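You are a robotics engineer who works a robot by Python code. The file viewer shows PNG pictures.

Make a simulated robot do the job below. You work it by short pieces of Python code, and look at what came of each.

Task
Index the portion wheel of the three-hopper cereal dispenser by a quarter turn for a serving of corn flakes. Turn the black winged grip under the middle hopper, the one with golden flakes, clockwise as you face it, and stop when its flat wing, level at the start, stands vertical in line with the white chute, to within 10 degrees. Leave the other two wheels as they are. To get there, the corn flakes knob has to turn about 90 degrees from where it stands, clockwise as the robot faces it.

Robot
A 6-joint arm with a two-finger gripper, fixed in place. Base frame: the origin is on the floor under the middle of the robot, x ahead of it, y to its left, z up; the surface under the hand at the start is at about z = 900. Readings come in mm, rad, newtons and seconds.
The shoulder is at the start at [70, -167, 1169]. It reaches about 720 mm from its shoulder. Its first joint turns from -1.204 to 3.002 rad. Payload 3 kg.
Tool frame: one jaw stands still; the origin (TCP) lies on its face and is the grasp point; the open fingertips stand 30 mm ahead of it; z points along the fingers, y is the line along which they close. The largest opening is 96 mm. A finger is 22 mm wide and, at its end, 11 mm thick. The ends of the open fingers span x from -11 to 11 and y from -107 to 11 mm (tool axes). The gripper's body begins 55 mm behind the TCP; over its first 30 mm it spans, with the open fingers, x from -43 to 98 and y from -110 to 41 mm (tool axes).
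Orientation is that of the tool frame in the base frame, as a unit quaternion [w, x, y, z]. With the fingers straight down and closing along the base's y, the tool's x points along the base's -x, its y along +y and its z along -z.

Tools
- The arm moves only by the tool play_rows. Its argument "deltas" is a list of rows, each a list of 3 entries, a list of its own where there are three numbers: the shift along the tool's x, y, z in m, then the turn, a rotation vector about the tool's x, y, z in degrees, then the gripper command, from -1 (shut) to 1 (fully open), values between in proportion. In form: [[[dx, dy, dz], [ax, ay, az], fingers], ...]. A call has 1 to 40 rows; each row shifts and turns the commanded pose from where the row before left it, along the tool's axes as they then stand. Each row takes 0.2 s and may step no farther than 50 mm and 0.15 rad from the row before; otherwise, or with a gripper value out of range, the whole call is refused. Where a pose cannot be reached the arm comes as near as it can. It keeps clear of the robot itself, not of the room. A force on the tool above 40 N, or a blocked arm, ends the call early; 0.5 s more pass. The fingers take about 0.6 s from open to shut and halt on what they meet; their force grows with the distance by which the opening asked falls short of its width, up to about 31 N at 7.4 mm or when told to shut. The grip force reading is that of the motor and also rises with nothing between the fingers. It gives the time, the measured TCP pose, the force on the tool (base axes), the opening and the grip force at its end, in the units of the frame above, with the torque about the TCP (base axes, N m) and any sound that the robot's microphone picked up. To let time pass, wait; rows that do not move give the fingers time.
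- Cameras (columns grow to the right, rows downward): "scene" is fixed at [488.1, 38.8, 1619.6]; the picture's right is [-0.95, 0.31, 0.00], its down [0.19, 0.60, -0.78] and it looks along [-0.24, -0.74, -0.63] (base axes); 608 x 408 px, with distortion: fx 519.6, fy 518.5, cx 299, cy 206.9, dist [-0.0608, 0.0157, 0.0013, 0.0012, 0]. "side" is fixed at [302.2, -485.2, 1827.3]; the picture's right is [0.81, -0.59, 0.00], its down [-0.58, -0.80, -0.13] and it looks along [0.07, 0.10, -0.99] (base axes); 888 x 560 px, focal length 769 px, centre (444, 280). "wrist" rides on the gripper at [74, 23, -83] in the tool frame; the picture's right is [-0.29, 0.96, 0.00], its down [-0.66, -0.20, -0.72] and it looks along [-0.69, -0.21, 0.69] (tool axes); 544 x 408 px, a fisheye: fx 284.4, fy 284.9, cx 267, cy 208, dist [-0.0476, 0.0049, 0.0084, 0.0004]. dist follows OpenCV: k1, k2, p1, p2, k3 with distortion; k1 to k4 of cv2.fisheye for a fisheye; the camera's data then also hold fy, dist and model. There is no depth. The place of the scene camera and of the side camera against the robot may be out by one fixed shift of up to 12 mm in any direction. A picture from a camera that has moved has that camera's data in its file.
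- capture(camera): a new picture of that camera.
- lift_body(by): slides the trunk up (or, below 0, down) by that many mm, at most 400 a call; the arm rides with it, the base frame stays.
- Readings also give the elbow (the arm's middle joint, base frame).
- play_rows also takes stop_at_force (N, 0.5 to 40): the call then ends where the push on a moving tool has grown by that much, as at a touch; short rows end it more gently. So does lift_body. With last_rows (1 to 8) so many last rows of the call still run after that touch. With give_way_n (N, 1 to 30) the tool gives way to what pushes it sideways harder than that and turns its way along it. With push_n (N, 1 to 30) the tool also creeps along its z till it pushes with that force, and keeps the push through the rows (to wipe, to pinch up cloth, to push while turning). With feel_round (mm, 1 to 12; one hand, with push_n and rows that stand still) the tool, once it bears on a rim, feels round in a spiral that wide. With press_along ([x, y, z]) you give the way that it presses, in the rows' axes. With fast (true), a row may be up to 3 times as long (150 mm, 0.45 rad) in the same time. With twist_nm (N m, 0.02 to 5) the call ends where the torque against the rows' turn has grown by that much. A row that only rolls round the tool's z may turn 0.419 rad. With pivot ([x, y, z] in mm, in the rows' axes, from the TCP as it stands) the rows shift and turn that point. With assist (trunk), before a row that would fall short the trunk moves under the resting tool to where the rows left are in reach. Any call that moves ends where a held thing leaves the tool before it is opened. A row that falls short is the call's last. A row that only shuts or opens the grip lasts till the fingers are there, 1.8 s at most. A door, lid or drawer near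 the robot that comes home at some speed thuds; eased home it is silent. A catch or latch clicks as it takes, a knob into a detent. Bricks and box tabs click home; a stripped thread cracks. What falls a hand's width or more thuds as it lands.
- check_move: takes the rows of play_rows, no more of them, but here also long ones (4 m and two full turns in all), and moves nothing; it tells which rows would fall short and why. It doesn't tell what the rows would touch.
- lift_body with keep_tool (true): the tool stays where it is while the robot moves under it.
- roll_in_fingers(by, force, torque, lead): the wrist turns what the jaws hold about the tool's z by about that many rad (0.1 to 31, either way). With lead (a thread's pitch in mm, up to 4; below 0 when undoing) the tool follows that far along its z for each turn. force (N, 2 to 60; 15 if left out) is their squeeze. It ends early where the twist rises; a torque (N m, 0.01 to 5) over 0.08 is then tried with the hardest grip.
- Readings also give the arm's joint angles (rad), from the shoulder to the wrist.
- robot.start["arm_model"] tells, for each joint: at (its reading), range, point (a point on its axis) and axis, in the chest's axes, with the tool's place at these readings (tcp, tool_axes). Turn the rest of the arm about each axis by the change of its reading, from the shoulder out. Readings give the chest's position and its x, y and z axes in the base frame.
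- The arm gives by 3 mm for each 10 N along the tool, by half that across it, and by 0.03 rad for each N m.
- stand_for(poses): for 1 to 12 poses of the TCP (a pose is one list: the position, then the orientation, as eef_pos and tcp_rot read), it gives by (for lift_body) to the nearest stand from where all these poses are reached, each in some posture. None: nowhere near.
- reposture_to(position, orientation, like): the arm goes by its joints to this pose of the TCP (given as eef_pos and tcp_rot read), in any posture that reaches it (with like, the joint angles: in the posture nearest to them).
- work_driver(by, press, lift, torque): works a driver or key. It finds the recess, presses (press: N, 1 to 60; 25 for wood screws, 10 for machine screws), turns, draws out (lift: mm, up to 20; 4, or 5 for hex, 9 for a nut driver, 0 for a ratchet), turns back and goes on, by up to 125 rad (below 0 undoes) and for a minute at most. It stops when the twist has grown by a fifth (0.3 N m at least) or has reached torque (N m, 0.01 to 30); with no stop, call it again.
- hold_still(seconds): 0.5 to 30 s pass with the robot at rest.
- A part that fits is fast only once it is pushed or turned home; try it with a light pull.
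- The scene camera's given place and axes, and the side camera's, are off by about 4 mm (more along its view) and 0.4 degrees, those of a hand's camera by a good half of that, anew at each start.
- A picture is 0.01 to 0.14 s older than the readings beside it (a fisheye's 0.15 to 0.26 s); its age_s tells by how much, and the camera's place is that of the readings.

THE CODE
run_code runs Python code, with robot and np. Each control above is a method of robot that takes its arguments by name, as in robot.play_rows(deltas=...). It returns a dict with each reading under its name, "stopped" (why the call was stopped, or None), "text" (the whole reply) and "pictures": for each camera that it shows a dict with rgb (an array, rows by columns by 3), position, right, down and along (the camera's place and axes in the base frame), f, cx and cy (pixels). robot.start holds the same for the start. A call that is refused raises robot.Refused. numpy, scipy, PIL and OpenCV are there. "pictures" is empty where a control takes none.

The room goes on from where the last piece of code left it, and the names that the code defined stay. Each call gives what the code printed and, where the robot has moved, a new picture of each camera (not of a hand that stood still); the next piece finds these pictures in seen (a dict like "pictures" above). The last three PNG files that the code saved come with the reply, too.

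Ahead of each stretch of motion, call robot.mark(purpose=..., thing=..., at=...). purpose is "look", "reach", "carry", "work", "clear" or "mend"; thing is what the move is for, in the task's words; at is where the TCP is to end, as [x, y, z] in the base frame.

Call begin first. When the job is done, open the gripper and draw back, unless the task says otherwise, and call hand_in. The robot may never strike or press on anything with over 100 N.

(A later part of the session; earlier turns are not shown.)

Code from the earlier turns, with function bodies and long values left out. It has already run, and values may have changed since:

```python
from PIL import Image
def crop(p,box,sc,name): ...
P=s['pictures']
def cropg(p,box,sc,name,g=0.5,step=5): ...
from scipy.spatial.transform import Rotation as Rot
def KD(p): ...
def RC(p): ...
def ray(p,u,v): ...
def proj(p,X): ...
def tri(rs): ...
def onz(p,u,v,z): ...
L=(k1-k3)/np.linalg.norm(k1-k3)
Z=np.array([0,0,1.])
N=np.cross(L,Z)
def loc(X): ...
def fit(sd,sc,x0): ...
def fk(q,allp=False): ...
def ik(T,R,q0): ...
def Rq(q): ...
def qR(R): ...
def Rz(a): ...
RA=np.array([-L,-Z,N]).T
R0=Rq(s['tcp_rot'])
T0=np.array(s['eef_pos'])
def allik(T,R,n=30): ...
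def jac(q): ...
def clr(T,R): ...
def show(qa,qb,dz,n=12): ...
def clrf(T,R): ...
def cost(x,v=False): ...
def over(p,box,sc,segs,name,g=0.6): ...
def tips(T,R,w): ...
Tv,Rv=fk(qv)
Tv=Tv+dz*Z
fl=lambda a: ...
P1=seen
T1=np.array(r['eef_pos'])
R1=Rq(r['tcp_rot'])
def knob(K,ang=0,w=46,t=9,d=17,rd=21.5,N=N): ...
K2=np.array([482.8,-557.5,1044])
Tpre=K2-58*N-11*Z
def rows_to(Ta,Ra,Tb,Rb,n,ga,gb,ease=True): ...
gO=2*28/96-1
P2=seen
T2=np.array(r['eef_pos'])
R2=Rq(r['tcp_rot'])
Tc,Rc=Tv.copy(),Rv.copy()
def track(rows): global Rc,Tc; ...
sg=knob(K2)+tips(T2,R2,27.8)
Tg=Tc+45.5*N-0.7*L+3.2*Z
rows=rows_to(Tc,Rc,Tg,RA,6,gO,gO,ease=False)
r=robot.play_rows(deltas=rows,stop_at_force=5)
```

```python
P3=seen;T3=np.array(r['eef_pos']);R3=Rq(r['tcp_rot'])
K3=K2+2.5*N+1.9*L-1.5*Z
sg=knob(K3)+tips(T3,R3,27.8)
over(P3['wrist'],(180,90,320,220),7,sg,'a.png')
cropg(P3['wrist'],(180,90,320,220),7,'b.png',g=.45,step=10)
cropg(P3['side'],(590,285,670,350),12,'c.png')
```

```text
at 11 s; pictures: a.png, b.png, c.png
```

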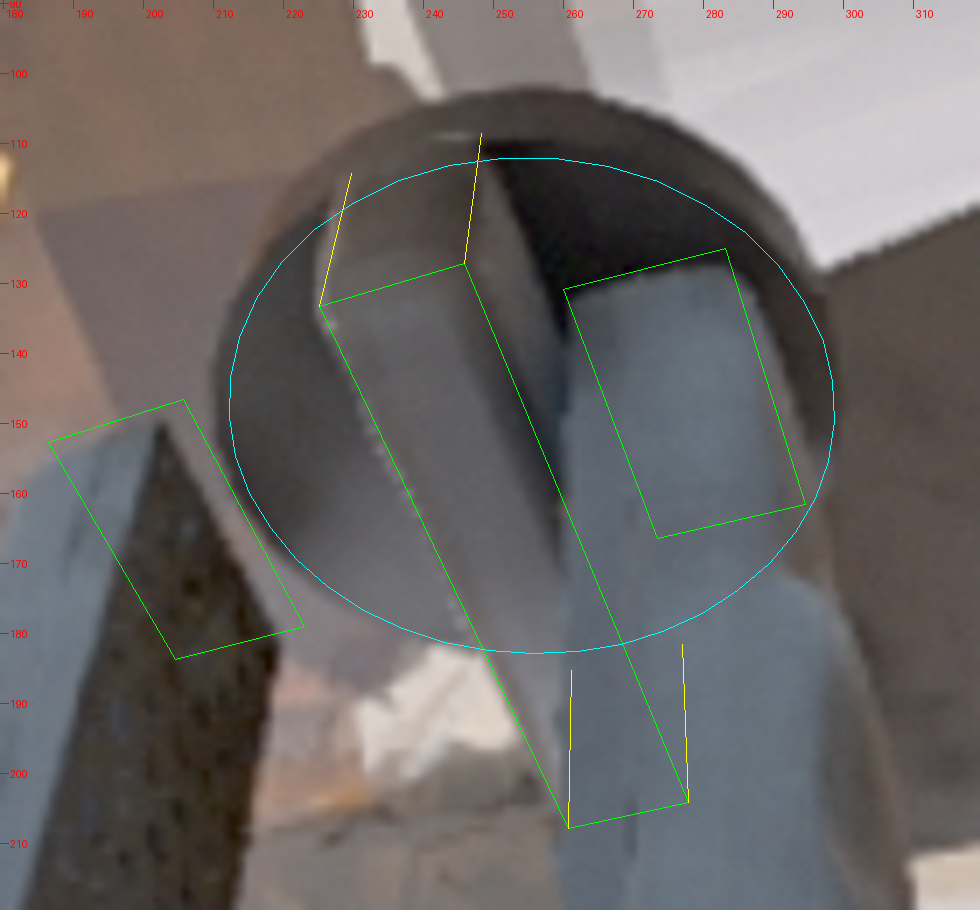

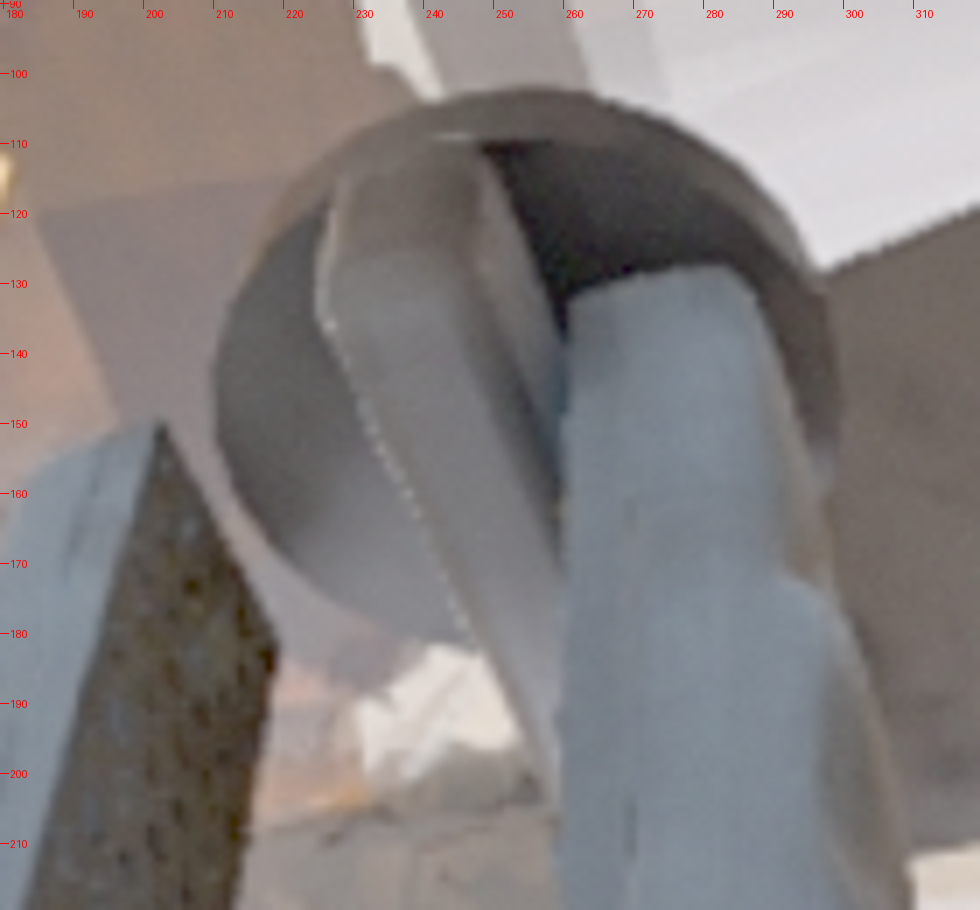

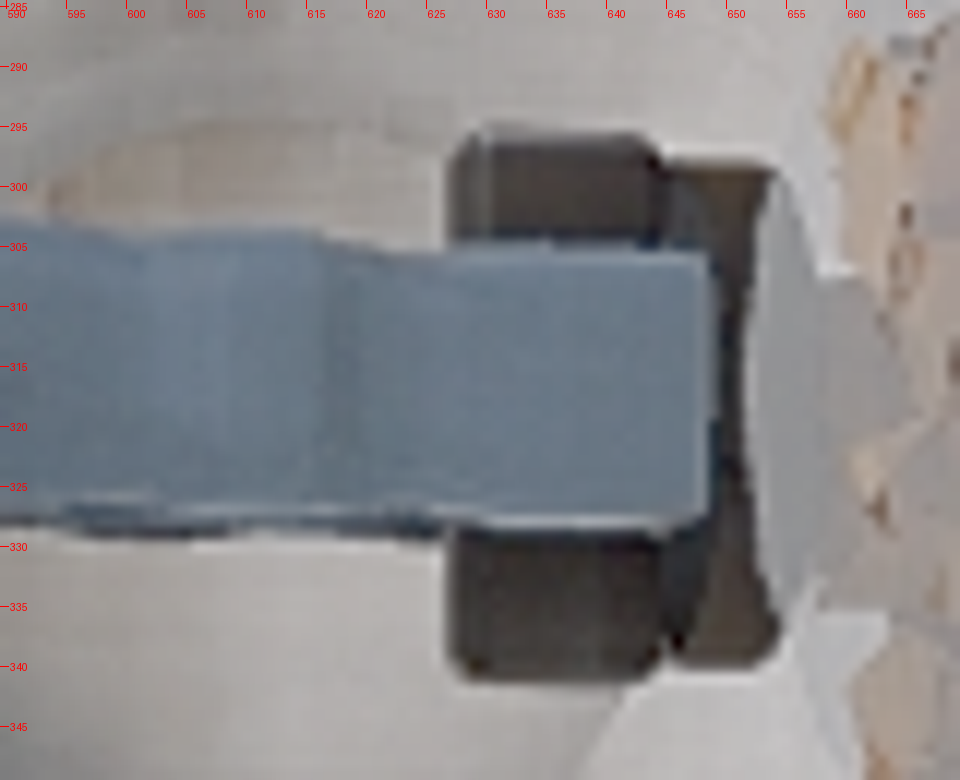

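```python
Tg=Tc+1.2*Z+0.3*L
rows=rows_to(Tc,Rc,Tg,RA,1,gO,-0.7,ease=False)+[[[0,0,0],[0,0,0],-1]]*3
robot.mark(purpose='reach',thing='black winged grip under the middle hopper',at=fl(Tg))
r=robot.play_rows(deltas=rows);print(r['text'],Tg);track(rows)
```

```text
clock: 12.2
eef_pos: [473.2, -548.2, 1036.6]
tcp_rot: [-0.309, 0.31, -0.635, 0.636]
ft_force: [1.1, -2.6, 1.8]
mean force: [0.24, -1.91, 1.17]
ft_torque: [0.05, 0.14, -0.19]
gripper_width: 9.7
finger_force: 31.1
joint angles: [-0.08, 0.824, 0.0, 1.103, -1.55, -0.487, 0.944]
elbow: [84.7, -358.3, 1117.1]
joints allow a turn about the tool's z of: [2.094, -3.84]
trunk travel left (down, up): [-876.0, 64.0]
chest position: [0.1, -3.8, 1299.6]
chest axes: [[1.0, -0.0001, 0.0001], [0.0001, 1.0, 0.0031], [-0.0001, -0.0031, 1.0]] [ 473.447 -547.536 1037.502]
at 12 s; pictures: scene, wrist, side
```

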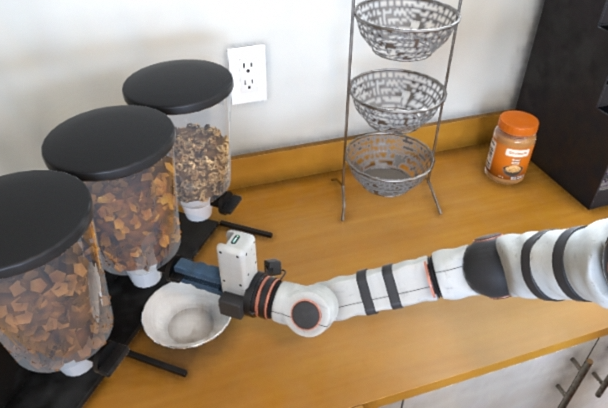

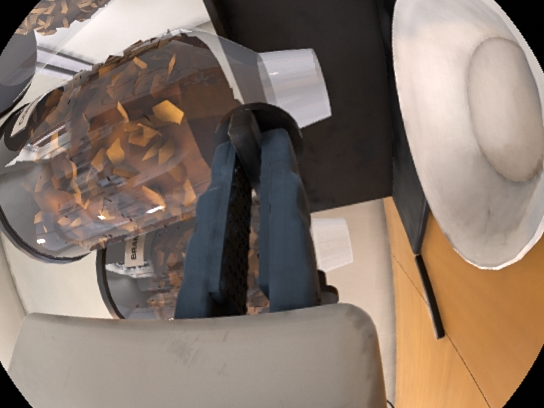

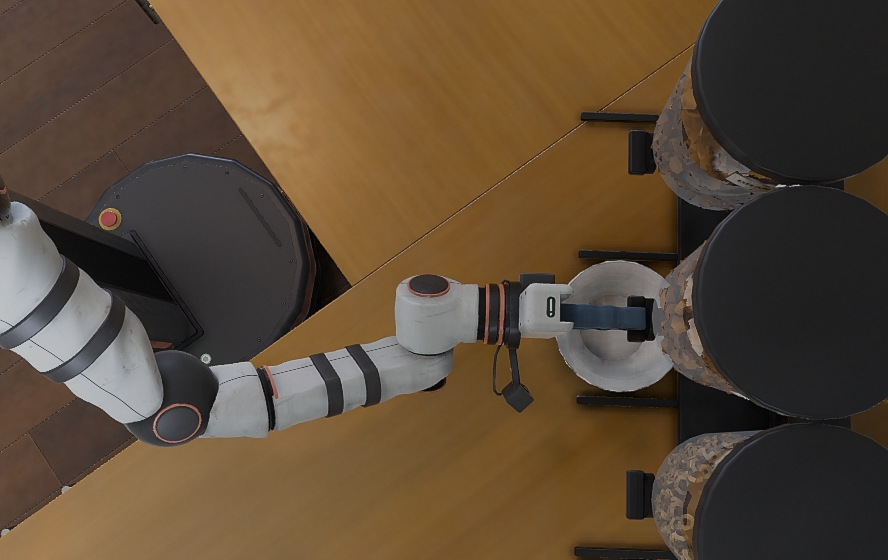

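```python
angs=[3,5.5]+[7.3]*10+[5.5,3];print(sum(angs))
rows=[[[0,0,0],[0,0,a],-1] for a in angs]
pv=np.array([0,-5.1,0]);Rend=Rc@Rz(90);Tend=Tc+Rc@pv-Rend@pv
robot.mark(purpose='work',thing='corn flakes knob (black winged grip under the middle hopper)',at=fl(Tend))
r=robot.play_rows(deltas=rows,pivot=fl(pv),twist_nm=1.2);print(r['text'],r['stopped'],Tend)
print(np.degrees(Rot.from_matrix(RA.T@Rq(r['tcp_rot'])).as_rotvec()))
```

```text
90.0
clock: 15.7
eef_pos: [475.4, -544.4, 1041.7]
tcp_rot: [0.668, 0.232, 0.668, -0.23]
ft_force: [-1.3, -0.5, -3.2]
ft_torque: [-0.12, -0.24, -0.04]
gripper_width: 9.7
finger_force: 31.0
joint angles: [-0.084, 0.82, 0.0, 1.138, -1.489, -0.49, 2.449]
elbow: [85.3, -359.3, 1118.3]
joints allow a turn about the tool's z of: [0.524, -5.411]
trunk travel left (down, up): [-876.0, 64.0]
chest position: [0.4, -5.5, 1298.3]
chest axes: [[1.0, 0.0, -0.0005], [0.0, 1.0, 0.0039], [0.0005, -0.0039, 1.0]] None [ 476.596 -543.525 1042.602]
[-0.028  0.055 90.153]
at 16 s; pictures: scene, wrist, side
```

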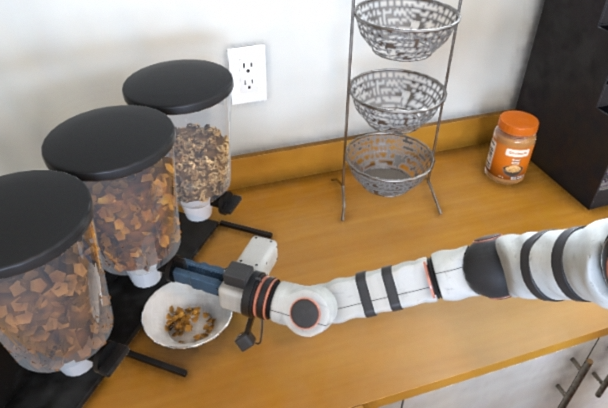

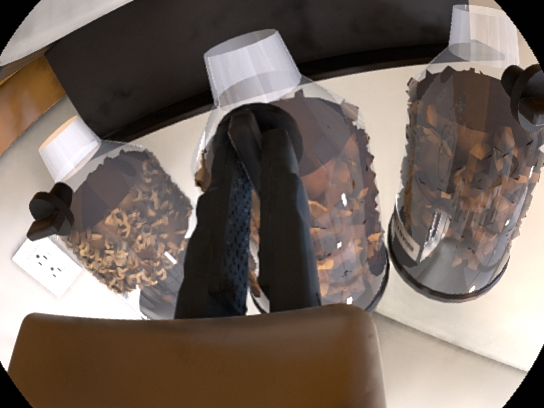

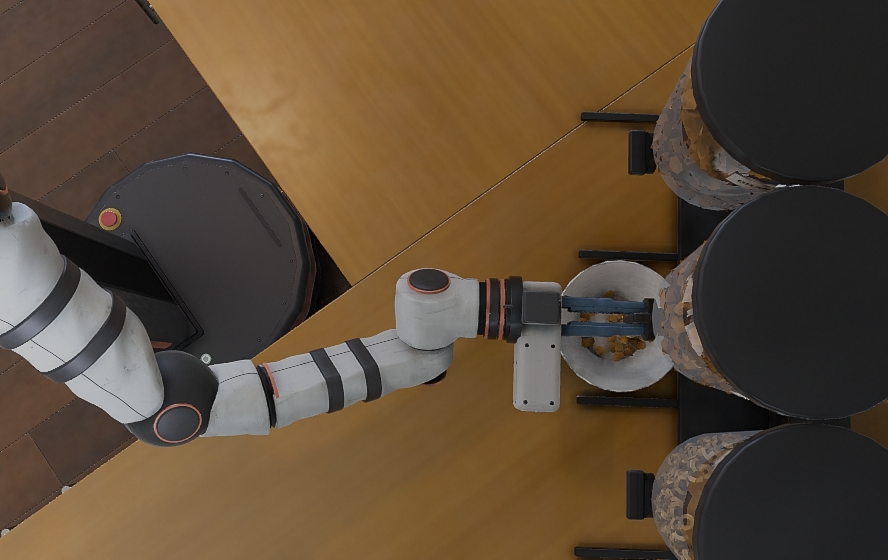

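```python
Tc,Rc=Tend,Rend
rows=[[[0,0,0],[0,0,0],-0.3],[[0,0.003,-0.001],[0,0,0],-0.3],[[0,0.001,-0.008],[0,0,0],0.0],[[0,0,-0.018],[0,0,0],0.4],[[0,0,-0.027],[0,0,0],0.8],[[0,0,-0.027],[0,0,0],1],[[0,0,-0.02],[0,0,0],1],[[0,0,-0.009],[0,0,0],1]]
c=robot.check_move(deltas=rows);print(c['text'])
if 'every row is in reach' in c['text']:
    track(rows)
    robot.mark(purpose='clear',thing='corn flakes knob',at=fl(Tc))
    r=robot.play_rows(deltas=rows);print(r['text'],r['stopped'])
```

```text
every row is in reach
clock: 18.4
eef_pos: [392.9, -472.8, 1042.8]
tcp_rot: [0.669, 0.231, 0.667, -0.231]
ft_force: [-1.1, -0.5, 0.3]
ft_torque: [0.01, -0.01, -0.01]
gripper_width: 95.9
finger_force: 0.0
joint angles: [-0.588, 0.916, 0.0, 1.642, -1.215, -0.883, 2.307]
elbow: [3.4, -375.4, 1150.4]
joints allow a turn about the tool's z of: [0.698, -5.236]
trunk travel left (down, up): [-876.0, 64.0]
chest position: [0.5, -3.3, 1298.8]
chest axes: [[1.0, 0.0, 0.0003], [0.0, 1.0, 0.0026], [-0.0003, -0.0026, 1.0]] None
at 18 s; pictures: scene, wrist, side
```

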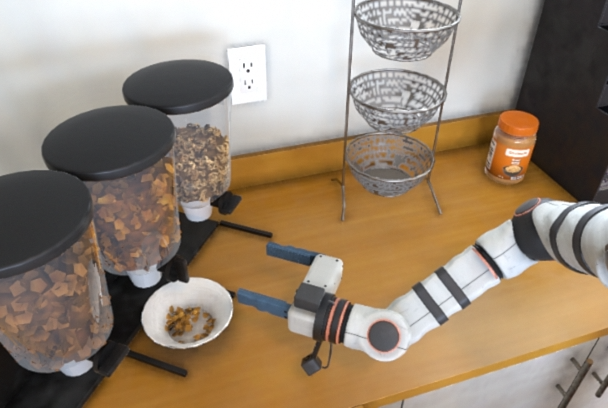

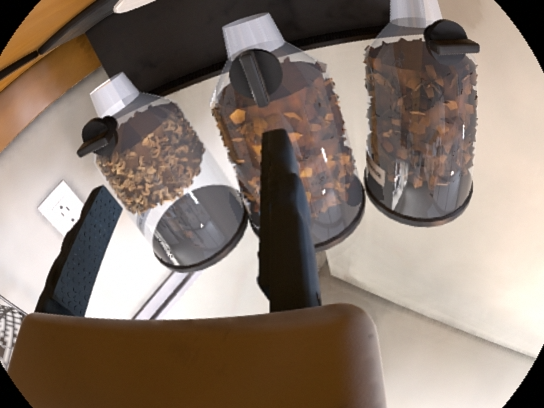

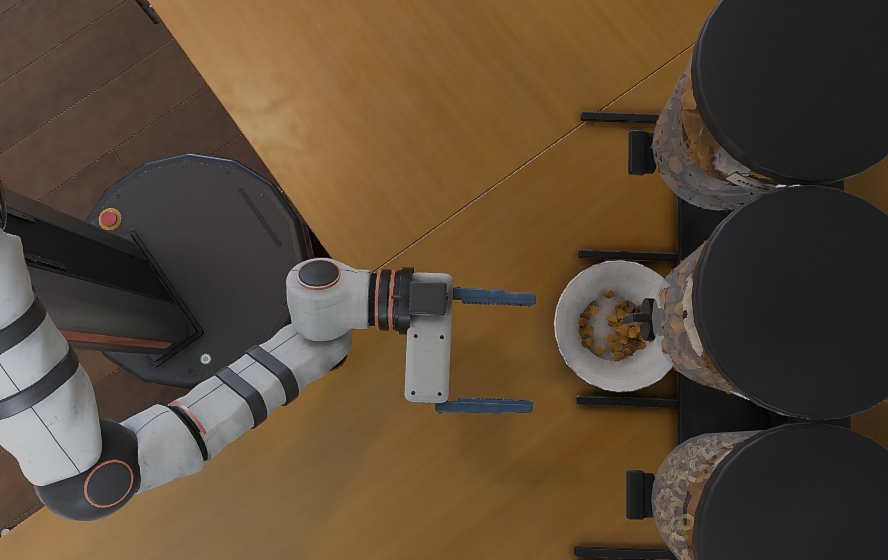

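```python
P4=seen
ims=[over(P4['wrist'],(222,40,292,115),6,knob(K3,a,t=10),None,g=.5) for a in (80,90,100)]
Image.fromarray(np.hstack(ims)).save('a.png')
Image.fromarray(np.hstack([cropg(p['side'],(540,100,720,550),2,None,step=50) for p in (P,P4)])).save('b.png')
```

```text
at 18 s; pictures: a.png, b.png
```

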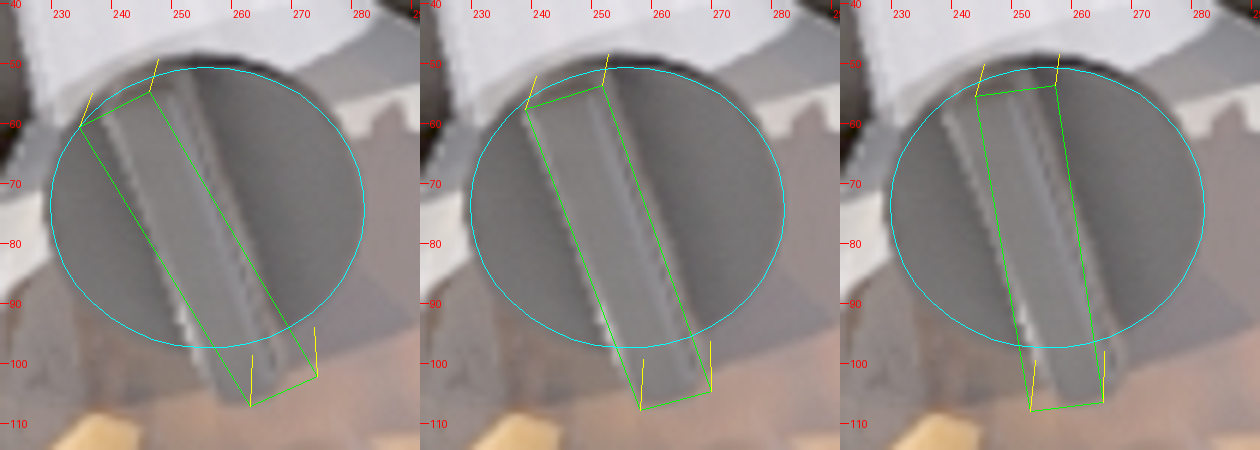

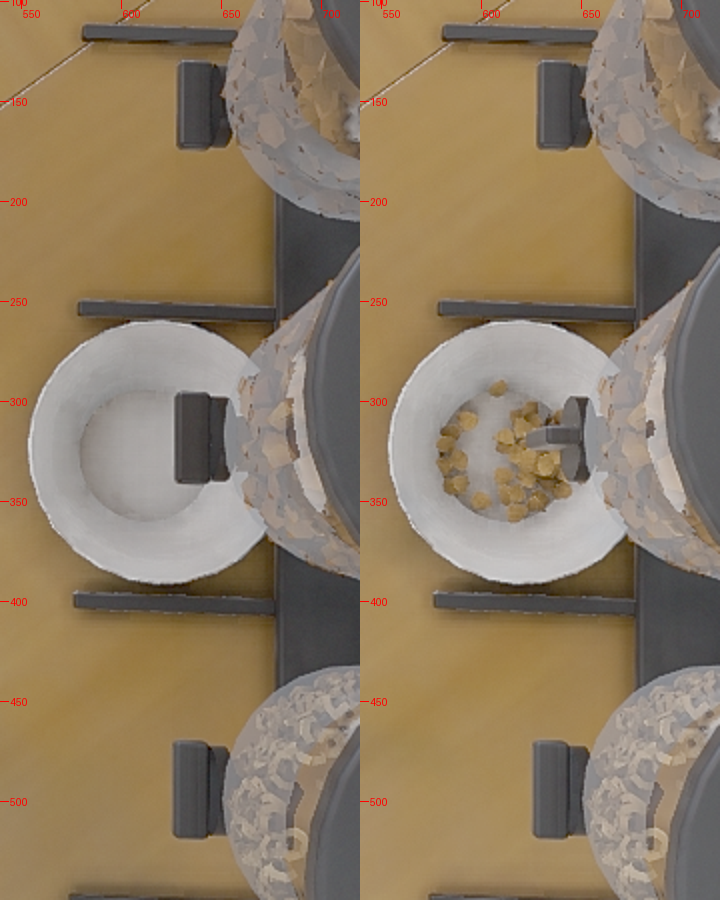

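Request:
hand_in()

```text
Handed in.
```

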